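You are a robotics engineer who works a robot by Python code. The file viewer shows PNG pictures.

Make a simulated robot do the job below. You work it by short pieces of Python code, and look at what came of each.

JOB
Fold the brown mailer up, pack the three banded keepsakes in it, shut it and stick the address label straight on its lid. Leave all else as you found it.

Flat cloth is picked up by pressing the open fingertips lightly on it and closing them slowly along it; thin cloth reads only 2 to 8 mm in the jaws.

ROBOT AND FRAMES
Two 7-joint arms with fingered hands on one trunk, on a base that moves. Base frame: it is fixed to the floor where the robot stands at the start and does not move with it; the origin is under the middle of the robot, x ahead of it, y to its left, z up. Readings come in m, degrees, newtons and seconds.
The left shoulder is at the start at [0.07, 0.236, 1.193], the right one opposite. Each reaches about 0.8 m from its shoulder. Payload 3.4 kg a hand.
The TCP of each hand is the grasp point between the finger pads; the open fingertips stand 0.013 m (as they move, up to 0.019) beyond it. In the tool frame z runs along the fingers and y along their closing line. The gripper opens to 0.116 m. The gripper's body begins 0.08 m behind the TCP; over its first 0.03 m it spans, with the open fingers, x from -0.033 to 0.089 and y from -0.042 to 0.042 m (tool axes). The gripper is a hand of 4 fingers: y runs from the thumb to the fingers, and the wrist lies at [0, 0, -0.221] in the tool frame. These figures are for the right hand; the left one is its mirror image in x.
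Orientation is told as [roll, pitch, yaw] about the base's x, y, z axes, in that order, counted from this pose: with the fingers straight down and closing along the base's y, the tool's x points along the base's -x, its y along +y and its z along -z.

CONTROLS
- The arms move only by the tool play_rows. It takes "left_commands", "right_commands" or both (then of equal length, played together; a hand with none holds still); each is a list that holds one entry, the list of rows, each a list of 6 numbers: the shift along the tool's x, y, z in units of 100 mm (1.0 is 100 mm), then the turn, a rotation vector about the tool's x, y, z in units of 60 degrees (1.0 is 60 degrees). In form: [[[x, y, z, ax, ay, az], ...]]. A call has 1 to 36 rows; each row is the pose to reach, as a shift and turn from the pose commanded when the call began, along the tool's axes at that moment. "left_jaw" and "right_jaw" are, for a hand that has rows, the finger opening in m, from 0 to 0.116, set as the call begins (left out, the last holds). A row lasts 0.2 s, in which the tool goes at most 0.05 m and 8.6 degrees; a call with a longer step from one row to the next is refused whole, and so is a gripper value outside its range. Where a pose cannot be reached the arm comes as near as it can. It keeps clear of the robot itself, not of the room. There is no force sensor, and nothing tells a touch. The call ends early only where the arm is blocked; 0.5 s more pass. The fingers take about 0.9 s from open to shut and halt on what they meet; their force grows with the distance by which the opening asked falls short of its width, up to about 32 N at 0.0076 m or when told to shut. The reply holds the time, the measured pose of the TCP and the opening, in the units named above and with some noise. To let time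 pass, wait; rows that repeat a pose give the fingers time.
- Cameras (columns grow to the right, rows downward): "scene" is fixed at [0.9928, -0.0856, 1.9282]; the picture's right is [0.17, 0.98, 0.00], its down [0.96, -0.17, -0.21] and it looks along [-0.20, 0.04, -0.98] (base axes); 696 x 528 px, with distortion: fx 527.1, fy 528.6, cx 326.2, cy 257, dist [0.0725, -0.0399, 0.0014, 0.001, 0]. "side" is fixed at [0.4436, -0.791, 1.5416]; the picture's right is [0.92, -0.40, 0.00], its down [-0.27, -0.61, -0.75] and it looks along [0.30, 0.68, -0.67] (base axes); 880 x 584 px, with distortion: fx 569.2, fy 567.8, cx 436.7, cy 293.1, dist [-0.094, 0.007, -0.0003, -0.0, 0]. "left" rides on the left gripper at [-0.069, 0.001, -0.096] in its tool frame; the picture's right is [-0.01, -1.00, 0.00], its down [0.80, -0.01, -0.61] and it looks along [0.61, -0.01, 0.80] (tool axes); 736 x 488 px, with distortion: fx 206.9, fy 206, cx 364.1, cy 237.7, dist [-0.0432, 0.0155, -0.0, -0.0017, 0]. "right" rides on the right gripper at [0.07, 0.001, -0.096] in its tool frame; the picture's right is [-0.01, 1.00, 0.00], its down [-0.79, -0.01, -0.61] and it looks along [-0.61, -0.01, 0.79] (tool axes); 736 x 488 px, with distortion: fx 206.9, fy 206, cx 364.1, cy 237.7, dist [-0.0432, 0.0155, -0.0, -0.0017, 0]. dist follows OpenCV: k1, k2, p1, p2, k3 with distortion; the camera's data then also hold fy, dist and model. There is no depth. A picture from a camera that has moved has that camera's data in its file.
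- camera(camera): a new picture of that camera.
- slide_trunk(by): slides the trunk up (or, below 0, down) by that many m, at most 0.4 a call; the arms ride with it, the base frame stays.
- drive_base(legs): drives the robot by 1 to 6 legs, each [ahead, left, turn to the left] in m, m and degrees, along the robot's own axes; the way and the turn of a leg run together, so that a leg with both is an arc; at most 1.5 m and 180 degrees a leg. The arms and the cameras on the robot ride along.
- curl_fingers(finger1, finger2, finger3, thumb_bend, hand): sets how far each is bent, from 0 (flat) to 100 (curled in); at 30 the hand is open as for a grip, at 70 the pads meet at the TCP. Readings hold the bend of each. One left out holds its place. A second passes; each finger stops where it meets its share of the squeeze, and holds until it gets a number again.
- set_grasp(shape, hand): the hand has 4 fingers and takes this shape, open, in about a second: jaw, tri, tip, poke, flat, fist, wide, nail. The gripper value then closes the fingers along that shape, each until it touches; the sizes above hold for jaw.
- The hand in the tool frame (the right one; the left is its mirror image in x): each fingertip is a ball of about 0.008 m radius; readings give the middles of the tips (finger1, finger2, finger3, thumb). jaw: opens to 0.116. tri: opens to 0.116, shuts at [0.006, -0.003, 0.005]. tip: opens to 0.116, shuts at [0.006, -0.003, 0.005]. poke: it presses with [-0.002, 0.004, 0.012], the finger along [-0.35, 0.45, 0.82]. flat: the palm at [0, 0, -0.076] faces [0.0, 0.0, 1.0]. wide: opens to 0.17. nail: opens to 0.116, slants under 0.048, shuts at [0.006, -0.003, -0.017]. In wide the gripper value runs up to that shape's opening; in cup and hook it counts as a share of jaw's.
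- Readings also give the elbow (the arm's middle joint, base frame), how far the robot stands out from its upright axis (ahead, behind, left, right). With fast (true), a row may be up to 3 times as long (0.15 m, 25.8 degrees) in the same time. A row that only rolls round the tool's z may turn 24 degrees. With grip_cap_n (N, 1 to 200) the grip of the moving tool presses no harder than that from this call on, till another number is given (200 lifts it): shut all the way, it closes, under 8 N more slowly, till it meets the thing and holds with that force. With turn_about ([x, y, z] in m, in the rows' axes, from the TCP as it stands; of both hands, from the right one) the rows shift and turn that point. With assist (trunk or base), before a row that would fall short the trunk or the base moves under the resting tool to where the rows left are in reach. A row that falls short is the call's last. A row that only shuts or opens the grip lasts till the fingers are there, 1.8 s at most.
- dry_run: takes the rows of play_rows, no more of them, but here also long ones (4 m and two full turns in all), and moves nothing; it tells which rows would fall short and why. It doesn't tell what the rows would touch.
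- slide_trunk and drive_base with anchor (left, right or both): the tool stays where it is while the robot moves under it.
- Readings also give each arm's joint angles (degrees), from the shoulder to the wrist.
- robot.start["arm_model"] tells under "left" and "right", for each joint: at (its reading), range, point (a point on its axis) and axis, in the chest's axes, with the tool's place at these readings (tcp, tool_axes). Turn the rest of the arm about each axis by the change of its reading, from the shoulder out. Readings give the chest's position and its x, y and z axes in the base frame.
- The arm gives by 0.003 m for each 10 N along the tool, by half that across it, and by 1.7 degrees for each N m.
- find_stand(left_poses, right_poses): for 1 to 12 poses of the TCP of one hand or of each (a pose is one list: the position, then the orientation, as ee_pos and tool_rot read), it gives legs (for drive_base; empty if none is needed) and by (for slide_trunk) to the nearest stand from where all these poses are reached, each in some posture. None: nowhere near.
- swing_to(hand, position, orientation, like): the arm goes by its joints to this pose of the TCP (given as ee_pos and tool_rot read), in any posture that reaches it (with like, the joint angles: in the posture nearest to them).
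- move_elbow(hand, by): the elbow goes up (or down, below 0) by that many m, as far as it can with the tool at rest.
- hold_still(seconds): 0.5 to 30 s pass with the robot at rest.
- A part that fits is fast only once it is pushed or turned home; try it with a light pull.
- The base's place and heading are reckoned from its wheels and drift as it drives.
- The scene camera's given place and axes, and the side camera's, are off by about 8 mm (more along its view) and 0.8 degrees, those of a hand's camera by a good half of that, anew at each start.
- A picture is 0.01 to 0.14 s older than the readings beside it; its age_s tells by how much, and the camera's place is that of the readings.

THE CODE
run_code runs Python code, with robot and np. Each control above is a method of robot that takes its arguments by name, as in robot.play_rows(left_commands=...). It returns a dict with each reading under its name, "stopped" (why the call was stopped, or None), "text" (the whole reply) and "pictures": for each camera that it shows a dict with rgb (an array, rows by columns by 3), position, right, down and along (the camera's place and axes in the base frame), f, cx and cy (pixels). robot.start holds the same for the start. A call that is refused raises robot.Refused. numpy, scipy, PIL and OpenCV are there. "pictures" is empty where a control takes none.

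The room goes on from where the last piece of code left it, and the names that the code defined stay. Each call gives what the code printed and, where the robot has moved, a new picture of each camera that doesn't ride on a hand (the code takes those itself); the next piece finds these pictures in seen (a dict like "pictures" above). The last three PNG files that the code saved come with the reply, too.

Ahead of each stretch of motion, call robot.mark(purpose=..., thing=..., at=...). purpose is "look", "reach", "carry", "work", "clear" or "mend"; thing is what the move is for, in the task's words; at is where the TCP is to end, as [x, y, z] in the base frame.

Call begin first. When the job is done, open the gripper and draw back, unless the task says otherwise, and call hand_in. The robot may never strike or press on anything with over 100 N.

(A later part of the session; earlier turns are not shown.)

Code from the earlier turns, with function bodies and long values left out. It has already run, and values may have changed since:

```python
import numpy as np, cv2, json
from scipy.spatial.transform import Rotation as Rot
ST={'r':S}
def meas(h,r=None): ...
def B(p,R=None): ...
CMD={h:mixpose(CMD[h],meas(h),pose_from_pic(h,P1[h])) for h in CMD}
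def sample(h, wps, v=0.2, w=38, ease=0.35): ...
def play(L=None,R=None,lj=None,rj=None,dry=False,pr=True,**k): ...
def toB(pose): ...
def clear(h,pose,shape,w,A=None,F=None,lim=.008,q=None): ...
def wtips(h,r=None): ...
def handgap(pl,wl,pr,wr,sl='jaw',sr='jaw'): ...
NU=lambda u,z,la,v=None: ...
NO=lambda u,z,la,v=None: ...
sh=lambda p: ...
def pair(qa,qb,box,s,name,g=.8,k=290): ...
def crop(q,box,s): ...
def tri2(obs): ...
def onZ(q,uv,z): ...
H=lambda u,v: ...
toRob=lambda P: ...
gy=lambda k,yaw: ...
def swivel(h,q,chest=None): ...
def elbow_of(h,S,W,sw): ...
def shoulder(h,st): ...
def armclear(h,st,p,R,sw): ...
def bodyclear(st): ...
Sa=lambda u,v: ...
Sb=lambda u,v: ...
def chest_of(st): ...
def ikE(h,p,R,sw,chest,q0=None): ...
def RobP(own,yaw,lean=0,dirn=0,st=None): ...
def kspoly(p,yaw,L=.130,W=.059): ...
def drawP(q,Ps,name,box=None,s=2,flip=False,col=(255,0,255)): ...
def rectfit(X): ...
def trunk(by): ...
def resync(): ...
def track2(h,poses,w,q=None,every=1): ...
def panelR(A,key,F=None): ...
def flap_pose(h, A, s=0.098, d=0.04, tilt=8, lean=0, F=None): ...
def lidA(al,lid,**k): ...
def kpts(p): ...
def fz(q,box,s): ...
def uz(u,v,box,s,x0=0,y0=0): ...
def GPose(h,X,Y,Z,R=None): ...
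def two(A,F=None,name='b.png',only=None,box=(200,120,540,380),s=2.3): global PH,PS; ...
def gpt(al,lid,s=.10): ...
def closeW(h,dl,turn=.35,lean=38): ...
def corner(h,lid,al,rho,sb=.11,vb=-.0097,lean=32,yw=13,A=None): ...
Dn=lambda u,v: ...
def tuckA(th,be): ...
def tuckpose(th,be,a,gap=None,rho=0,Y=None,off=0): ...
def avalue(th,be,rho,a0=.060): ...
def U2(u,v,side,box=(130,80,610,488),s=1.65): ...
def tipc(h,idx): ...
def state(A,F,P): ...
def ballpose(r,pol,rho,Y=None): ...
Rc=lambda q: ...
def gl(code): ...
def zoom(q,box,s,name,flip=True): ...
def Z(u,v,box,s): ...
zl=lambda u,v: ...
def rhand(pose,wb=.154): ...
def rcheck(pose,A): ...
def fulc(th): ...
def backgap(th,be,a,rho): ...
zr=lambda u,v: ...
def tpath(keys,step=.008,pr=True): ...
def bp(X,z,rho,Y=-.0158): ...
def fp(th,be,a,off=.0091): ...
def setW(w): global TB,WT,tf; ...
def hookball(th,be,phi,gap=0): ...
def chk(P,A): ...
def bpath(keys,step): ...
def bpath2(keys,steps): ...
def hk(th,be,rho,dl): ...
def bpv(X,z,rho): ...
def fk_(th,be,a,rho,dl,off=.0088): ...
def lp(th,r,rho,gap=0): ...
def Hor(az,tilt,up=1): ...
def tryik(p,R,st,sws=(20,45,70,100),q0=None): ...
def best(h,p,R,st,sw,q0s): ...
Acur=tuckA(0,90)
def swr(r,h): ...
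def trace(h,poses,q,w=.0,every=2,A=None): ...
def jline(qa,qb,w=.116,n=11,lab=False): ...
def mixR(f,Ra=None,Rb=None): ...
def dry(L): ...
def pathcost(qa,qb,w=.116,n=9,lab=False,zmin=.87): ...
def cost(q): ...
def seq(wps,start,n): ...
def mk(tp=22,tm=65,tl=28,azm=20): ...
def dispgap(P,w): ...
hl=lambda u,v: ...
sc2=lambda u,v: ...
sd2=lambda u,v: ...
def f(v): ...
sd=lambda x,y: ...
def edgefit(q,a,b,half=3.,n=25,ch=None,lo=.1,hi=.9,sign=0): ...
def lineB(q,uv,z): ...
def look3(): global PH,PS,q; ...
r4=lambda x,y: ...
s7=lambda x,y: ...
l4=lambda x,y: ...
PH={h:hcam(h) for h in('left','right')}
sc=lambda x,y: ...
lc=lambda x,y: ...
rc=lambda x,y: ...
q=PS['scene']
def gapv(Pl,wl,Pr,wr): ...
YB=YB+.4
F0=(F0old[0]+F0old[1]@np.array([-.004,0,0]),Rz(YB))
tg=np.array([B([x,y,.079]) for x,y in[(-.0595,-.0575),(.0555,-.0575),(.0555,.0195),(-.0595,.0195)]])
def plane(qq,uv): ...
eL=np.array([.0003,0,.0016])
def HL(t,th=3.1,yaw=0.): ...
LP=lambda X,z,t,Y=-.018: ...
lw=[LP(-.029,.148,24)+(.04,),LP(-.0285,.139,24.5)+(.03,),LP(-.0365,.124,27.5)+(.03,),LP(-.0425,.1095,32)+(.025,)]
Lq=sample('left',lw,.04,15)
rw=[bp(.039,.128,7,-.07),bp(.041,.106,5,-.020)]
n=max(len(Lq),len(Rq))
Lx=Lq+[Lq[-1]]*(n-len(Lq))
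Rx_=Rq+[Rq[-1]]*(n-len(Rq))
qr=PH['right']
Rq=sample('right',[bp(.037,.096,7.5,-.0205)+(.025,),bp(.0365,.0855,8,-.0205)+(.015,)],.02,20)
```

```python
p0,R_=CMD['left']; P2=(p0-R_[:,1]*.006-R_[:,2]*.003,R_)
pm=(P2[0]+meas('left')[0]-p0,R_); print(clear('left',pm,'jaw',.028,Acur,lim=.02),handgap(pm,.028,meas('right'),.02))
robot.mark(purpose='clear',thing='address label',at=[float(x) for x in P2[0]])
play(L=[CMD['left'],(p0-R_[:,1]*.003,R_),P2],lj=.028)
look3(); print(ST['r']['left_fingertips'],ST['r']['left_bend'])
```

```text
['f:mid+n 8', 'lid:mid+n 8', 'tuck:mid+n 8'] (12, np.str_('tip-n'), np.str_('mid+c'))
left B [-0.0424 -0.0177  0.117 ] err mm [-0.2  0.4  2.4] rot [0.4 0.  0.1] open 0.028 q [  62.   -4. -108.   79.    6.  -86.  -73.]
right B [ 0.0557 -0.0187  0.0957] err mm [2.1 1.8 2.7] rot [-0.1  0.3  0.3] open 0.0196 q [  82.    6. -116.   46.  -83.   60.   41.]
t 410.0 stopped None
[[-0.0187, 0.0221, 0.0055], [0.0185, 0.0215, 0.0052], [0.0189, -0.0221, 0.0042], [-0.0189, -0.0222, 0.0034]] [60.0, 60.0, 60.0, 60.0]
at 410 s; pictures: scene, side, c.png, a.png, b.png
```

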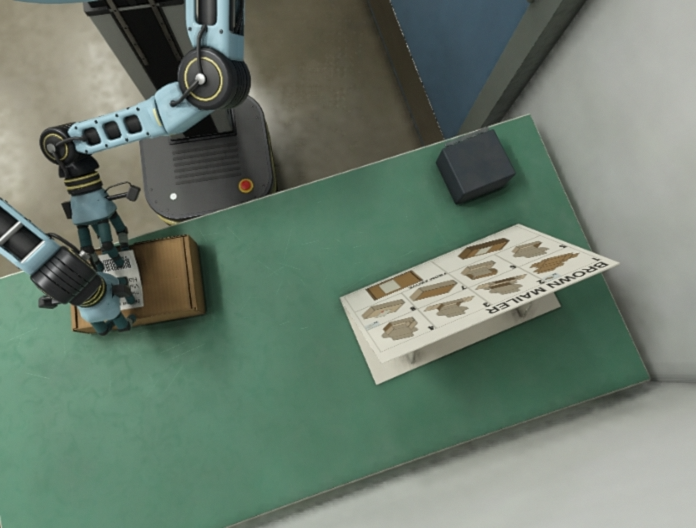

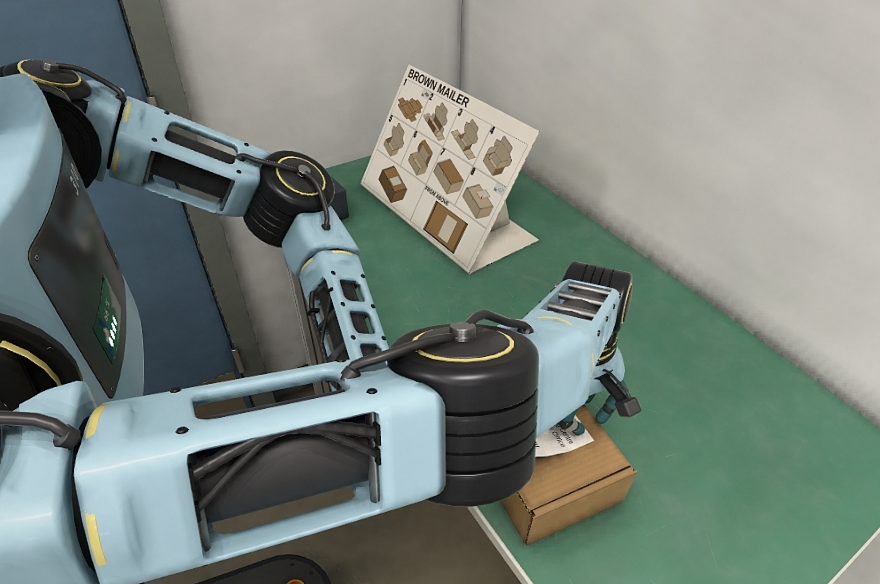

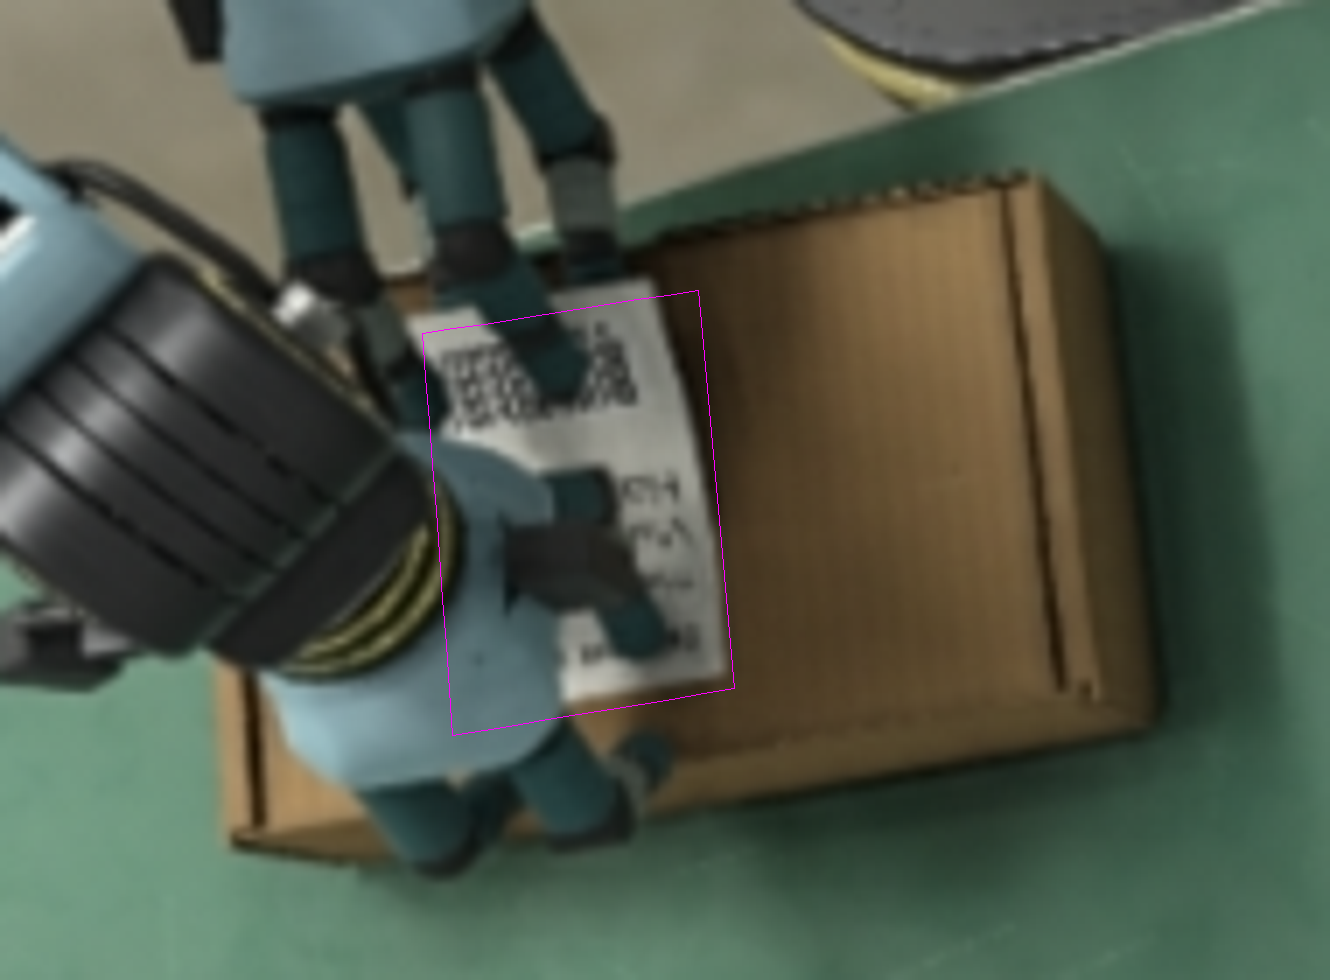

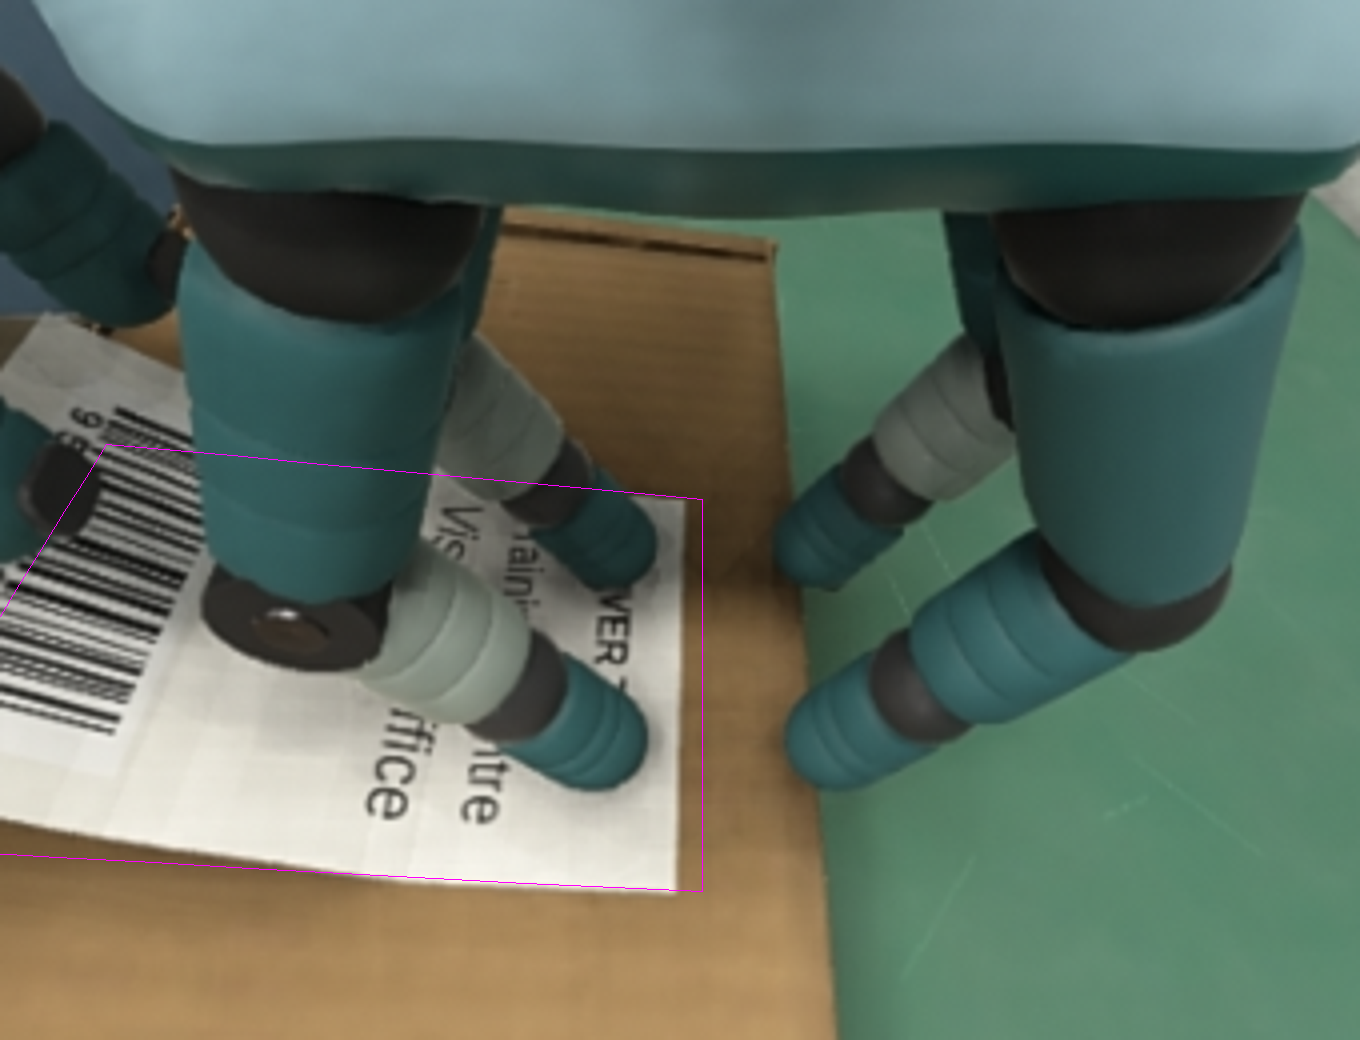

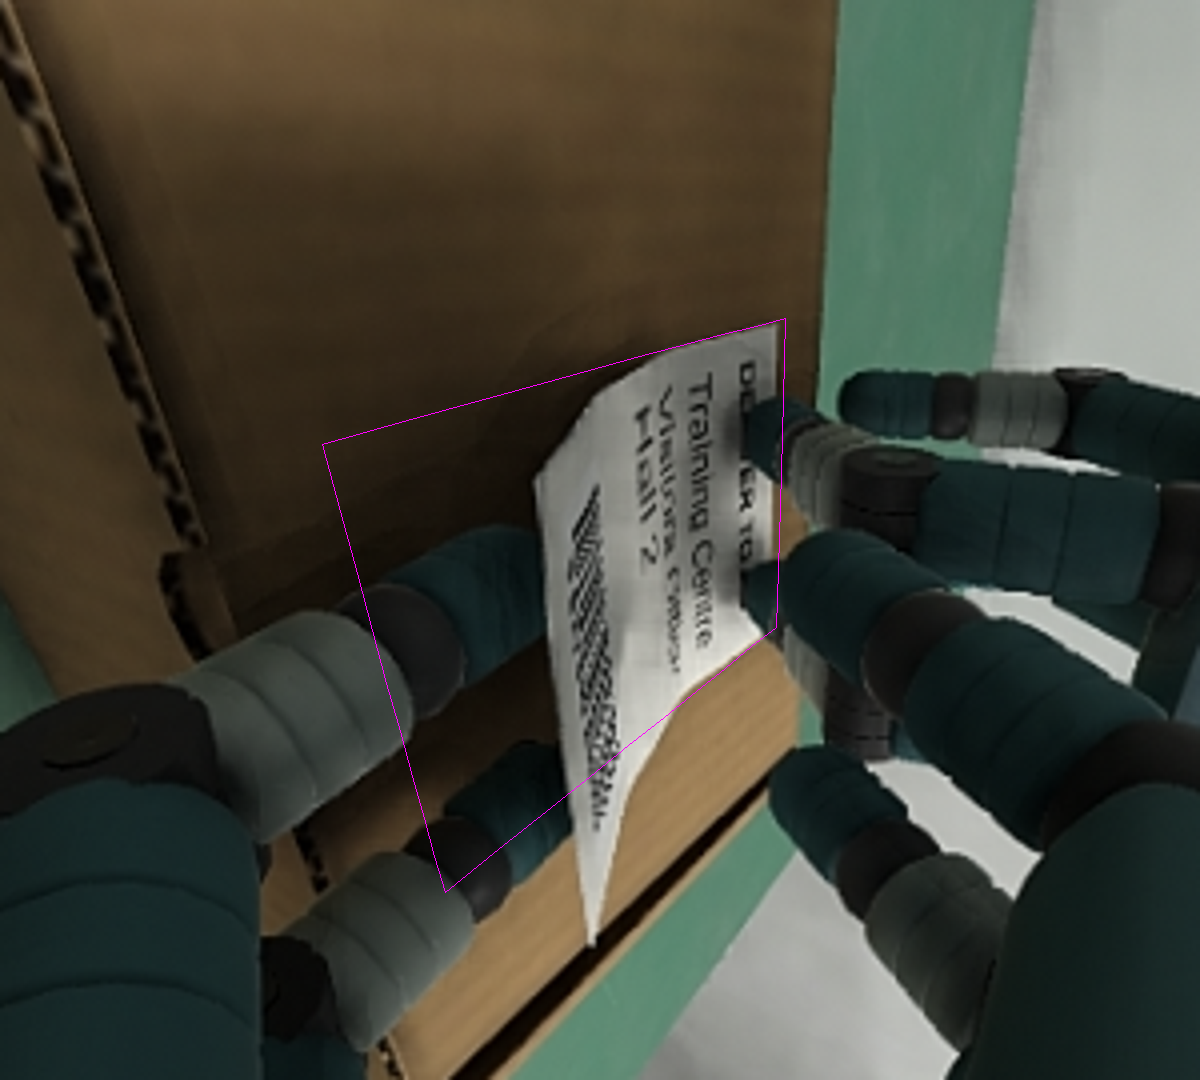

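```python
p0,R_=CMD['left']; pB=toB(CMD['left'])[0]
lw=[(B(pB+[-.03,0,.006]),R_,.04),(B([-.11,.0,.145]),R_,.12),(B([-.145,.04,.18]),Hor(YB-3,34,-1),.14)]
Lq=sample('left',lw,.12,30)
print([clear('left',P,'jaw',.028,Acur) for P in Lq[:5]])
robot.mark(purpose='clear',thing='address label',at=[float(x) for x in Lq[-1][0]])
play(L=Lq)
look3(); drawP(PH['left'],[tg],'b.png',(150,30,510,330),3.6); print(((wtips('right')-F0[0])@F0[1]).round(4))
```

```text
[['f:mid+n 5', 'lid:mid+n 5', 'tuck:mid+n 5'], ['f:mid+n 6', 'lid:mid+n 6', 'tuck:mid+n 6'], [], [], []]
left B [-0.1432  0.039   0.1824] err mm [ 1.8 -1.   2.4] rot [0.  0.1 0.3] open 0.0275 q [  66.   12. -108.  119.    5. -103.  -72.]
right B [ 0.056  -0.0186  0.0954] err mm [2.4 1.9 2.4] rot [-0.2  0.2  0.2] open 0.02 q [  82.    5. -116.   46.  -83.   60.   41.]
t 412.7 stopped None
Traceback (most recent call last):
  File "code328", line 7, in <module>
    look3(); drawP(PH['left'],[tg],'b.png',(150,30,510,330),3.6); print(((wtips('right')-F0[0])@F0[1]).round(4))
             ~~~~~^^^^^^^^^^^^^^^^^^^^^^^^^^^^^^^^^^^^^^^^^^^^^^
  File "code191", line 6, in drawP
    H,W=q['rgb'].shape[:2]; box=box or (0,0,W,H); im=crop(q,box,s); d=ImageDraw.Draw(im)
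                                                     ~~~~^^^^^^^^^
  File "code177", line 3, in crop
    def crop(q,box,s): return Image.fromarray(q['rgb']).crop(box).resize(((box[2]-box[0])*s,(box[3]-box[1])*s),Image.BICUBIC)
                              ~~~~~~~~~~~~~~~~~~~~~~~~~~~~~~~~~~~~~~~~~~^^^^^^^^^^^^^^^^^^^^^^^^^^^^^^^^^^^^^^^^^^^^^^^^^^^^^
TypeError: 'float' object cannot be interpreted as an integer
at 413 s; pictures: scene, side, c.png, a.png, b.png
```

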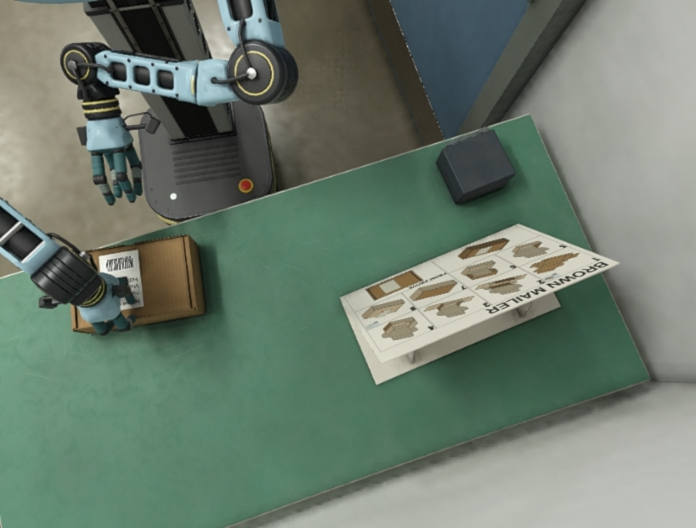

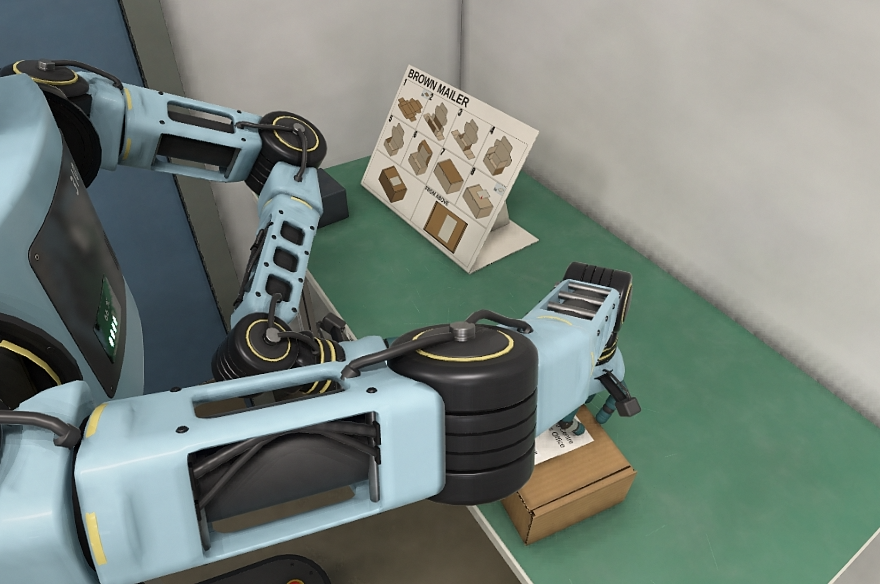

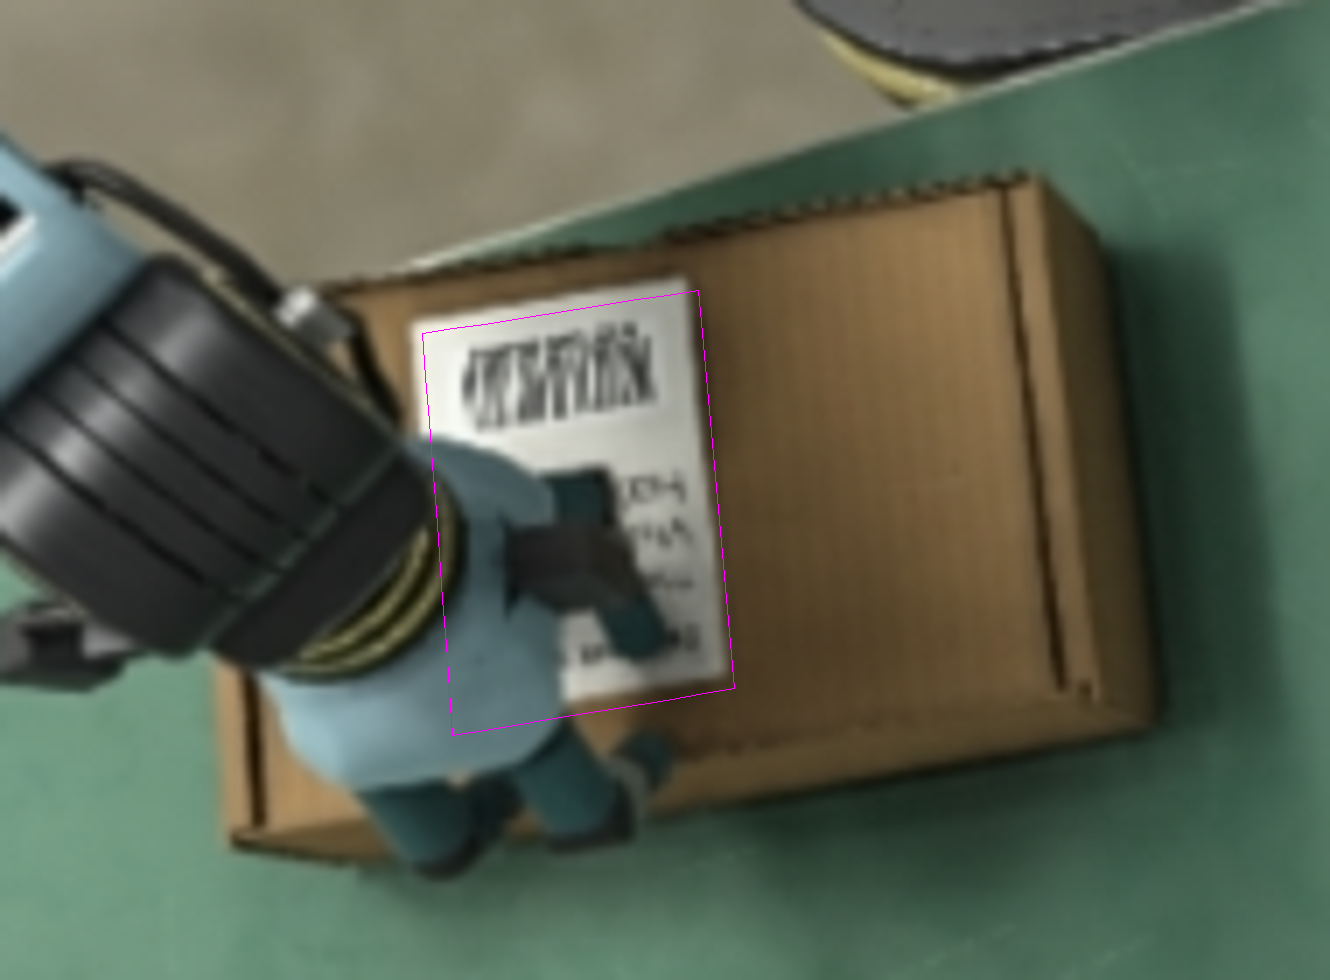

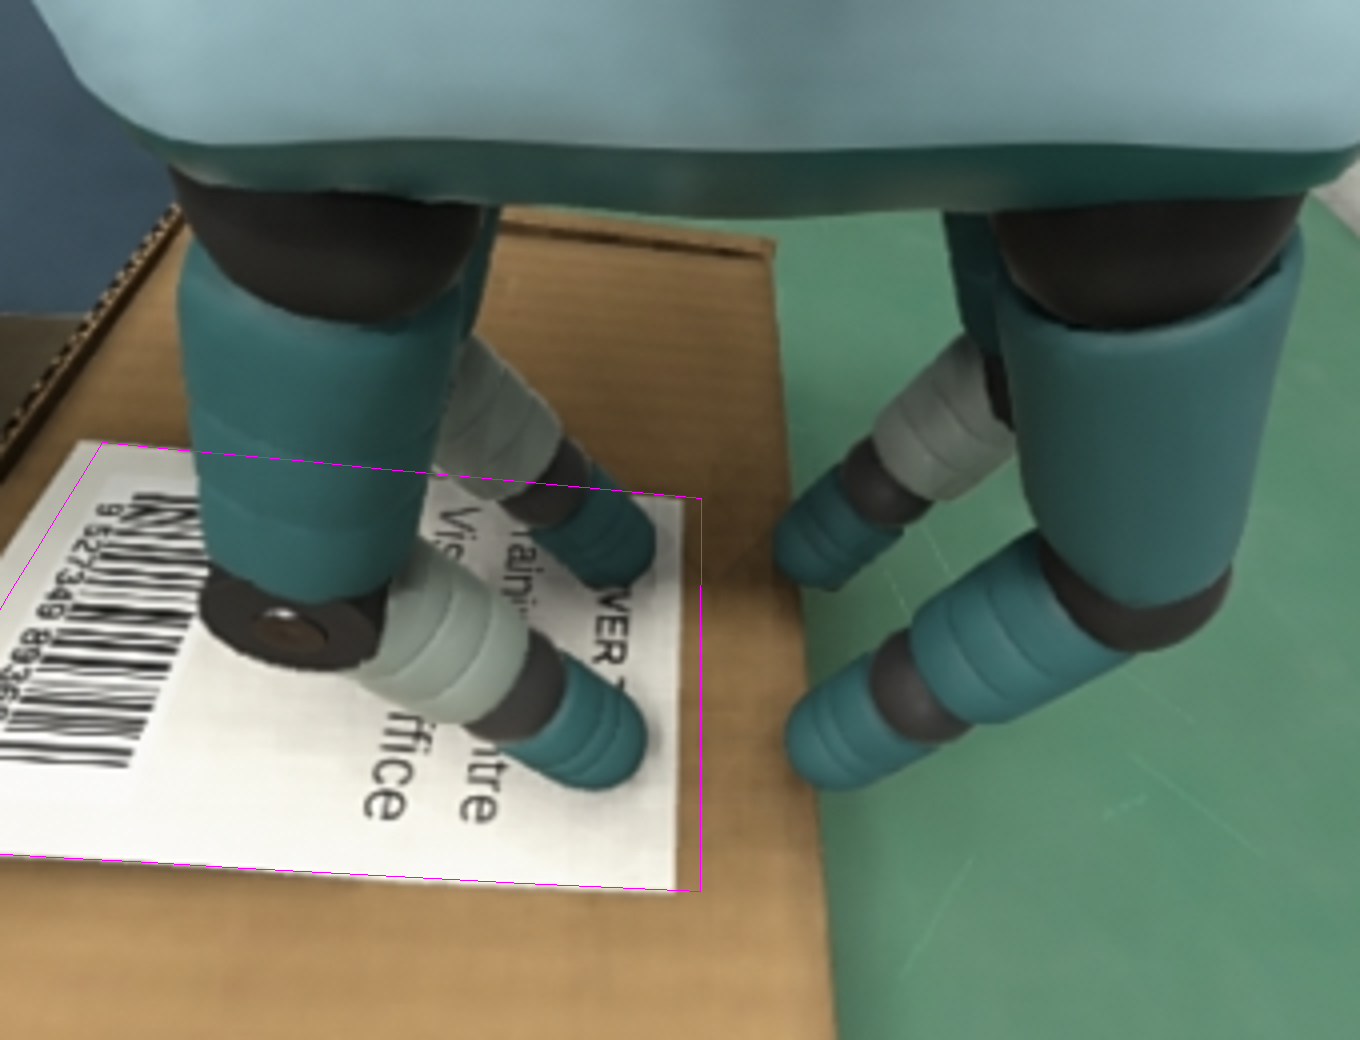

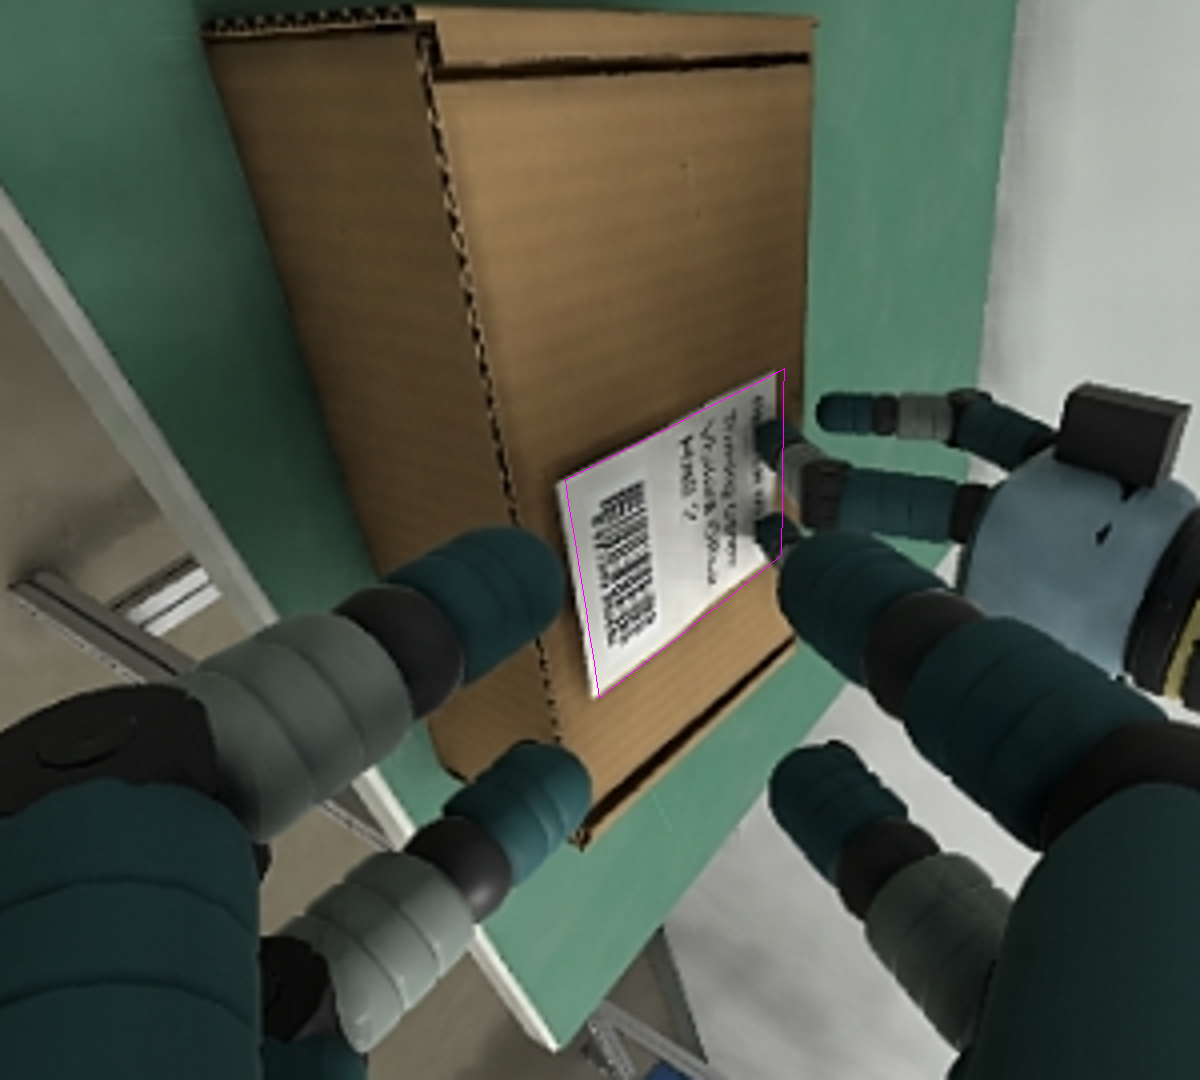

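```python
setW(.02)
rw=[bp(.031,.0985,7.5,-.0205)+(.04,),bp(-.005,.104,5,-.0205)+(.09,),bp(-.041,.099,2,-.0205)+(.08,),bp(-.045,.091,1.5,-.0205)+(.03,),bp(-.045,.0825,1.5,-.0205)+(.015,)]
Rq=sample('right',rw,.08,20)
print([toB(P)[0].round(3).tolist() for P in Rq],handgap(CMD['left'],.028,Rq[-1],.02)); play(R=Rq,dry=True)
```

```text
[[0.053, -0.02, 0.095], [0.052, -0.021, 0.101], [0.045, -0.02, 0.107], [0.029, -0.021, 0.11], [0.012, -0.02, 0.111], [-0.003, -0.021, 0.11], [-0.018, -0.021, 0.107], [-0.025, -0.021, 0.102], [-0.027, -0.021, 0.097], [-0.027, -0.021, 0.094], [-0.027, -0.021, 0.091], [-0.027, -0.021, 0.089], [-0.027, -0.021, 0.088]] (53, np.str_('tip-n'), np.str_('palm'))
13 rows: every row is in reach
right fingertips at the last pose, as now bent (base frame): [[0.712, -0.482, 0.904], [0.713, -0.444, 0.904], [0.749, -0.444, 0.904], [0.748, -0.482, 0.904]]
at 413 s; pictures: scene, side
```

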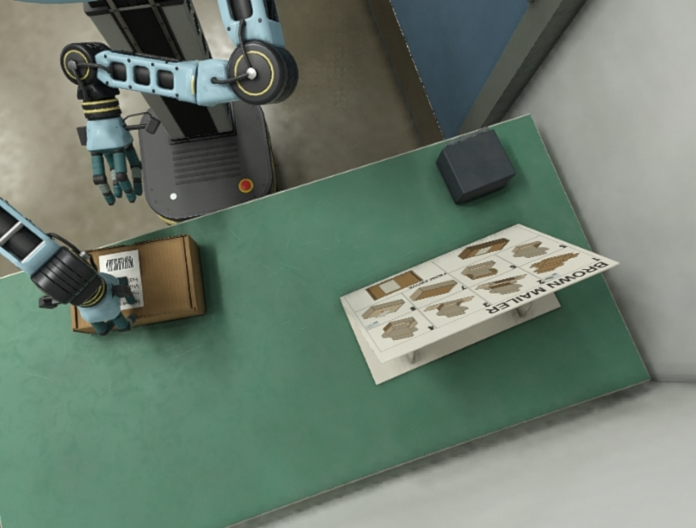

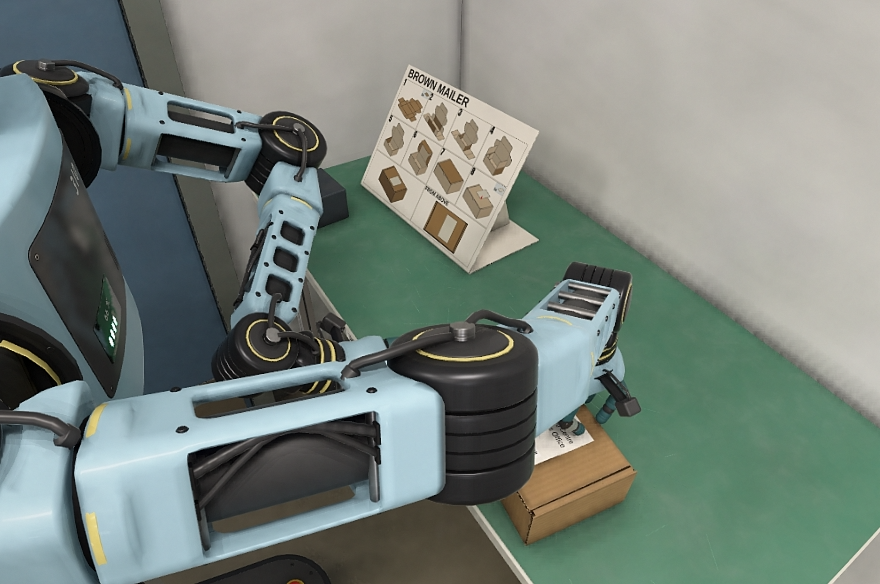

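```python
robot.mark(purpose='work',thing='address label',at=[float(x) for x in Rq[-1][0]])
play(R=Rq)
look3(); print(((wtips('right')-F0[0])@F0[1]).round(4),ST['r']['right_fingertips'])
zoom(PH['left'],(250,110,420,290),7,'b.png',False); zoom(PH['right'],(180,100,560,390),4,'a.png',True)
```

```text
left B [-0.1427  0.0385  0.182 ] err mm [ 2.3 -1.5  2. ] rot [0.  0.3 0.1] open 0.0275 q [  66.   12. -108.  119.    5. -103.  -72.]
right B [-0.027  -0.0187  0.0888] err mm [0.2 1.8 0.8] rot [-0.1 -0.5  0.3] open 0.0205 q [  88.   15. -119.   72.  -84.   60.   55.]
t 415.9 stopped None
[[-0.0445 -0.0375  0.0844]
 [-0.0451  0.0001  0.0841]
 [-0.009   0.0006  0.0848]
 [-0.0089 -0.0376  0.0859]] [[0.0187, 0.0177, 0.0038], [-0.0189, 0.0182, 0.004], [-0.0192, -0.0179, 0.0046], [0.019, -0.0179, 0.0036]]
at 416 s; pictures: scene, side, c.png, b.png, a.png
```

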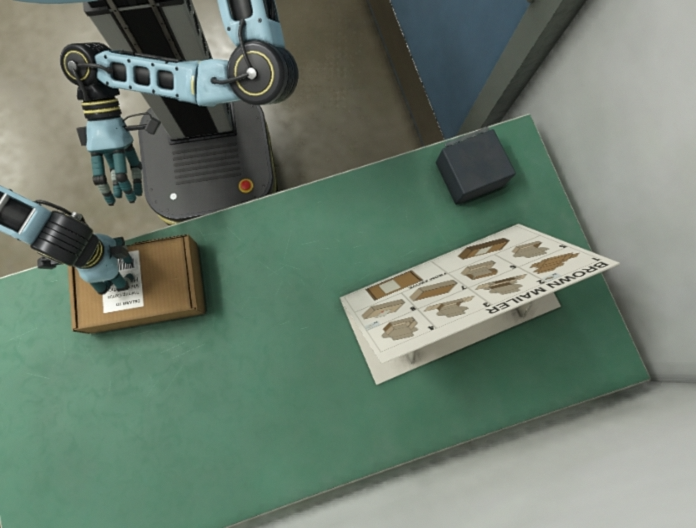

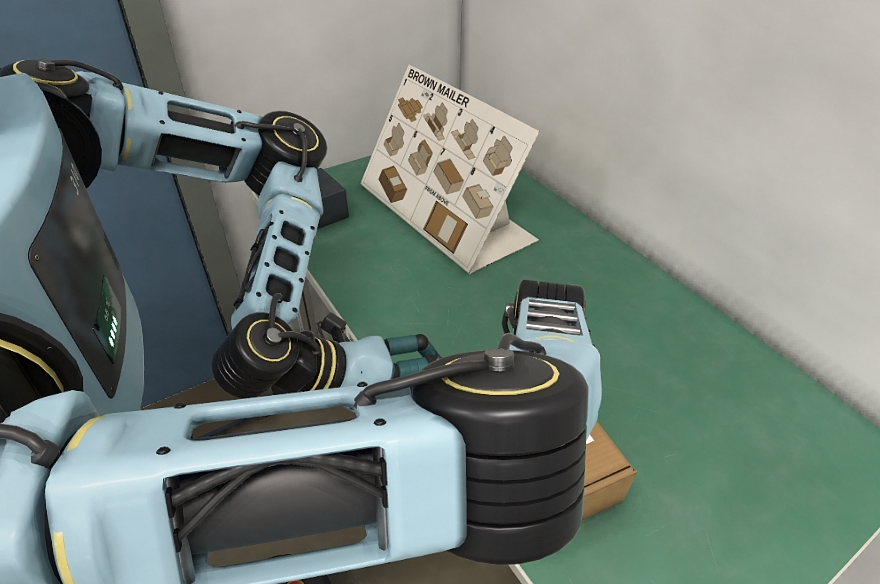

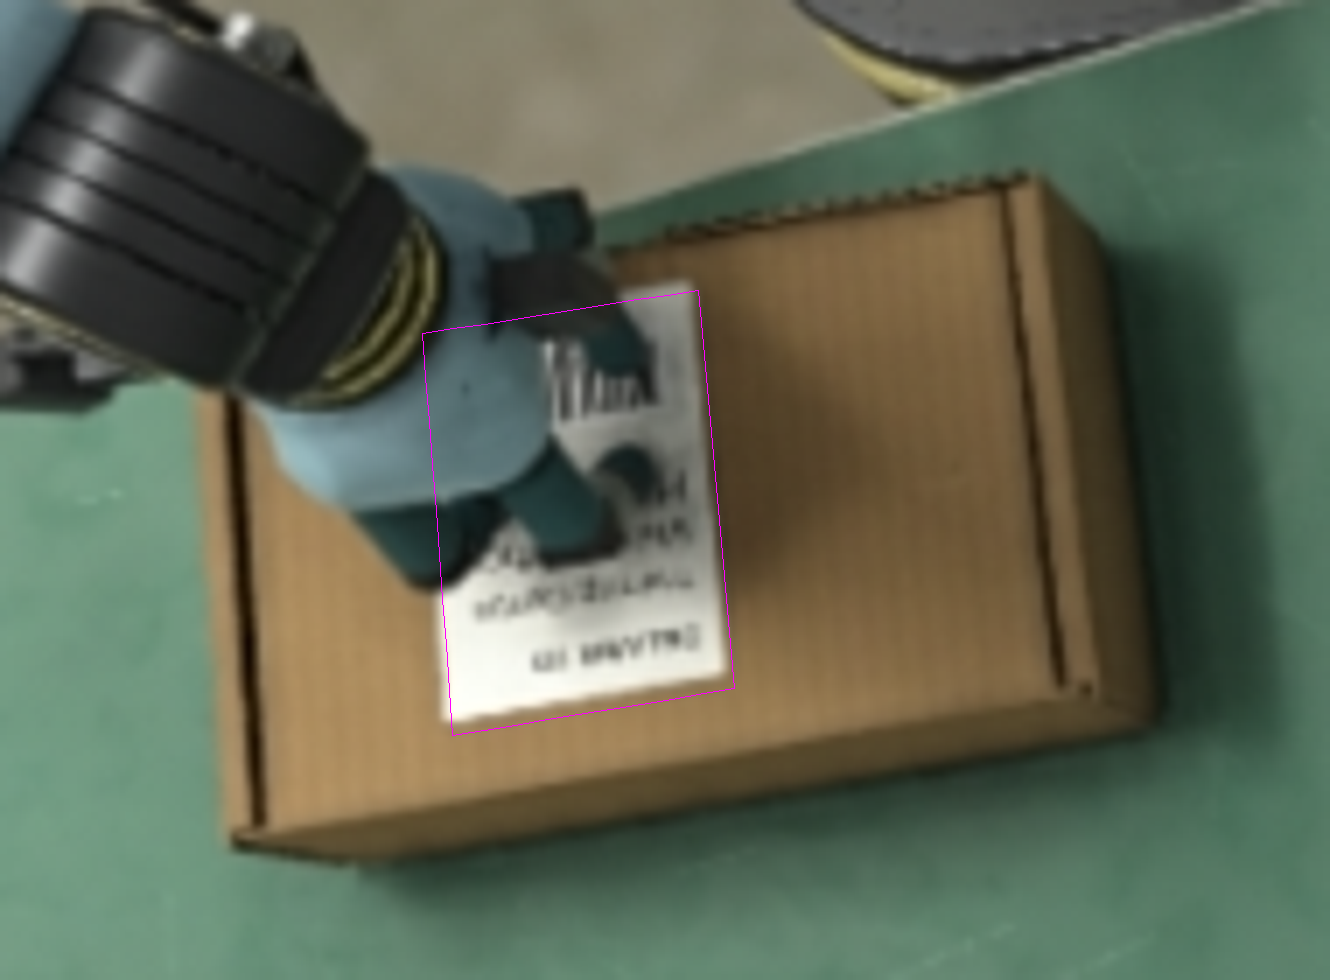

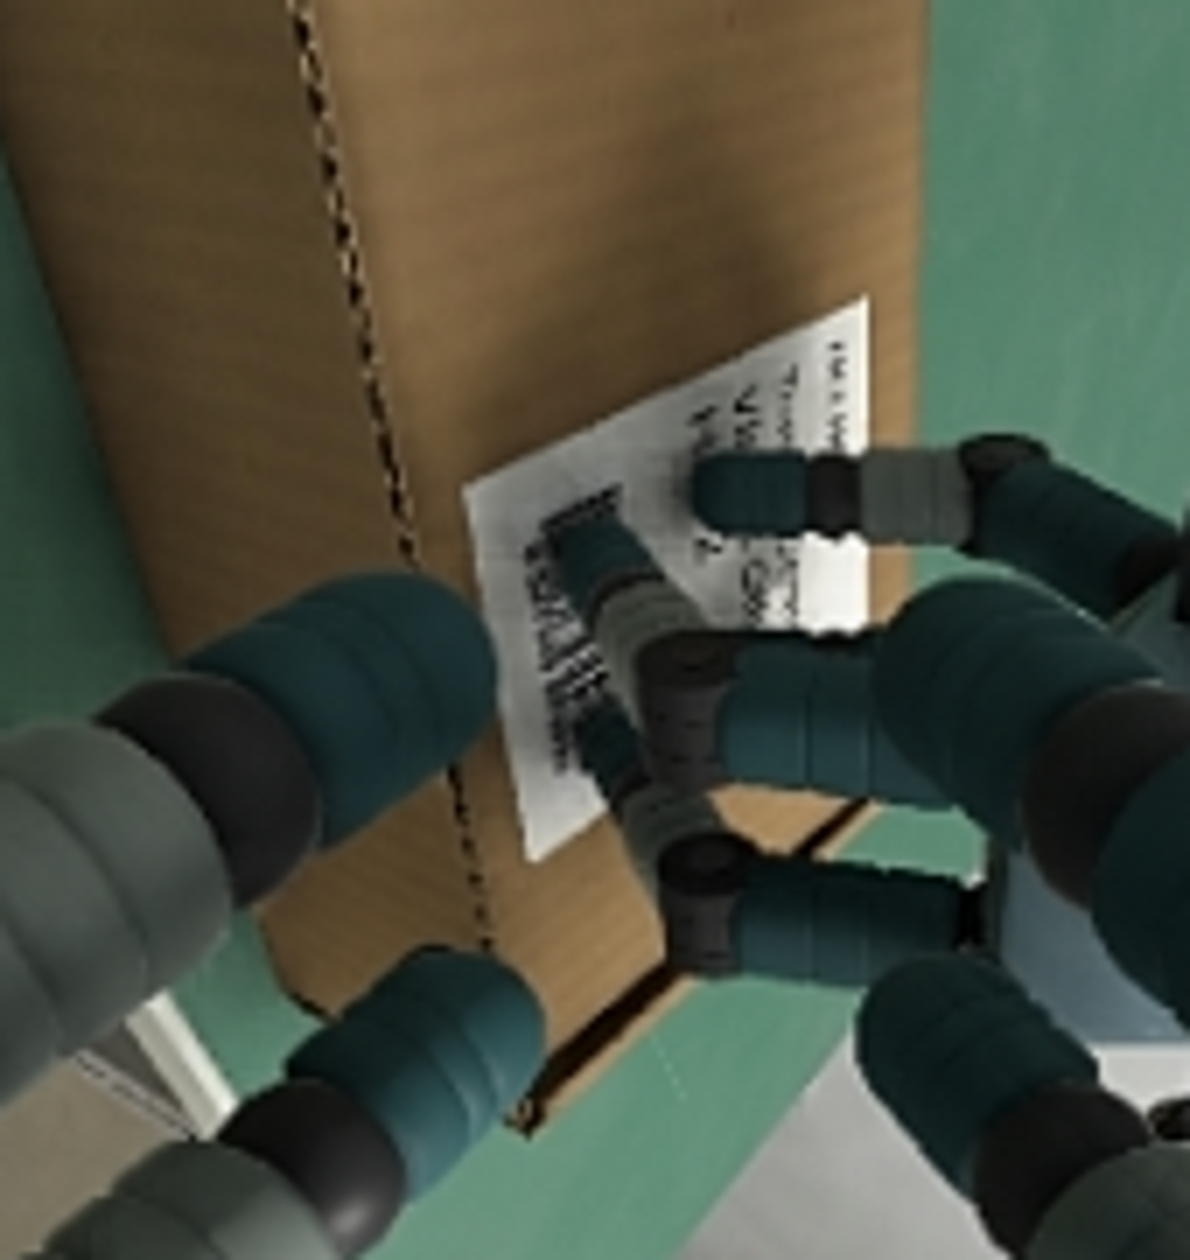

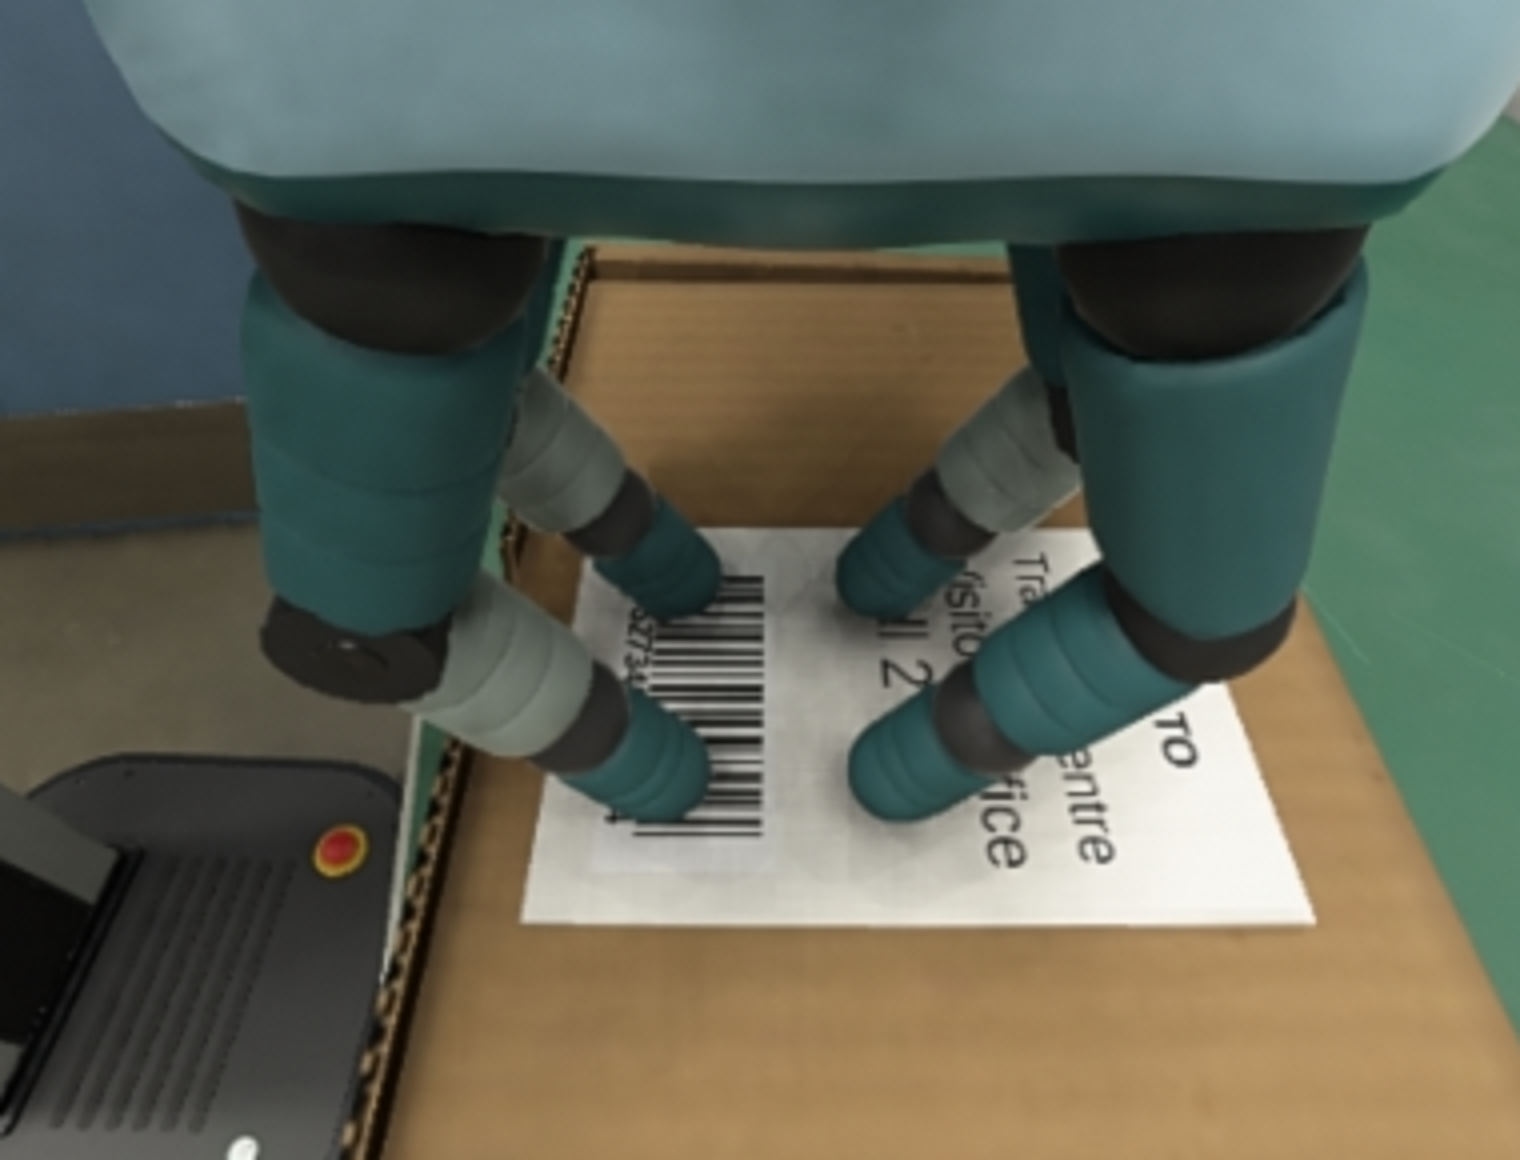

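```python
Rq=[bp(-.045,z,1.7,-.0205) for z in(.0812,.080,.0795)]
robot.mark(purpose='work',thing='address label',at=[float(x) for x in Rq[-1][0]])
play(R=Rq); print(((wtips('right')-F0[0])@F0[1]).round(4),ST['r']['right_fingertips'])
Rq=sample('right',[bp(-.045,.094,2,-.0205)+(.04,),bp(-.043,.13,4,-.045)+(.1,)],.1,20)
robot.mark(purpose='clear',thing='address label',at=[float(x) for x in Rq[-1][0]])
play(R=Rq)
look3(); zoom(PH['left'],(220,50,420,290),5.5,'b.png',False); zoom(PH['right'],(180,100,560,390),4,'a.png',True); zoom(q,(40,210,230,350),7,'c.png',False)
```

```text
left B [-0.1433  0.0386  0.1822] err mm [ 1.7 -1.4  2.2] rot [0.1 0.2 0.2] open 0.0275 q [  66.   12. -108.  119.    5. -102.  -72.]
right B [-0.0266 -0.0186  0.0889] err mm [0.6 1.9 3.9] rot [-0.2  0.   0. ] open 0.0211 q [  87.   15. -119.   71.  -84.   60.   55.]
t 417.2 stopped None
[[-0.044  -0.0375  0.0836]
 [-0.0451  0.0006  0.0837]
 [-0.0094  0.0003  0.085 ]
 [-0.0077 -0.0376  0.0862]] [[0.0189, 0.0176, 0.0048], [-0.0192, 0.0186, 0.0046], [-0.0189, -0.0171, 0.0043], [0.019, -0.0188, 0.0033]]
left B [-0.142  0.037  0.183] err mm [ 3. -3.  3.] rot [0.1 0.2 0.2] open 0.0275 q [  66.   12. -108.  119.    5. -103.  -72.]
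right B [-0.023  -0.0434  0.1342] err mm [ 2.4  1.6 -2. ] rot [-0.3  0.1  0.1] open 0.0203 q [  94.   22. -119.   82.  -86.   62.   57.]
t 418.9 stopped None
at 419 s; pictures: scene, side, b.png, a.png, c.png
```

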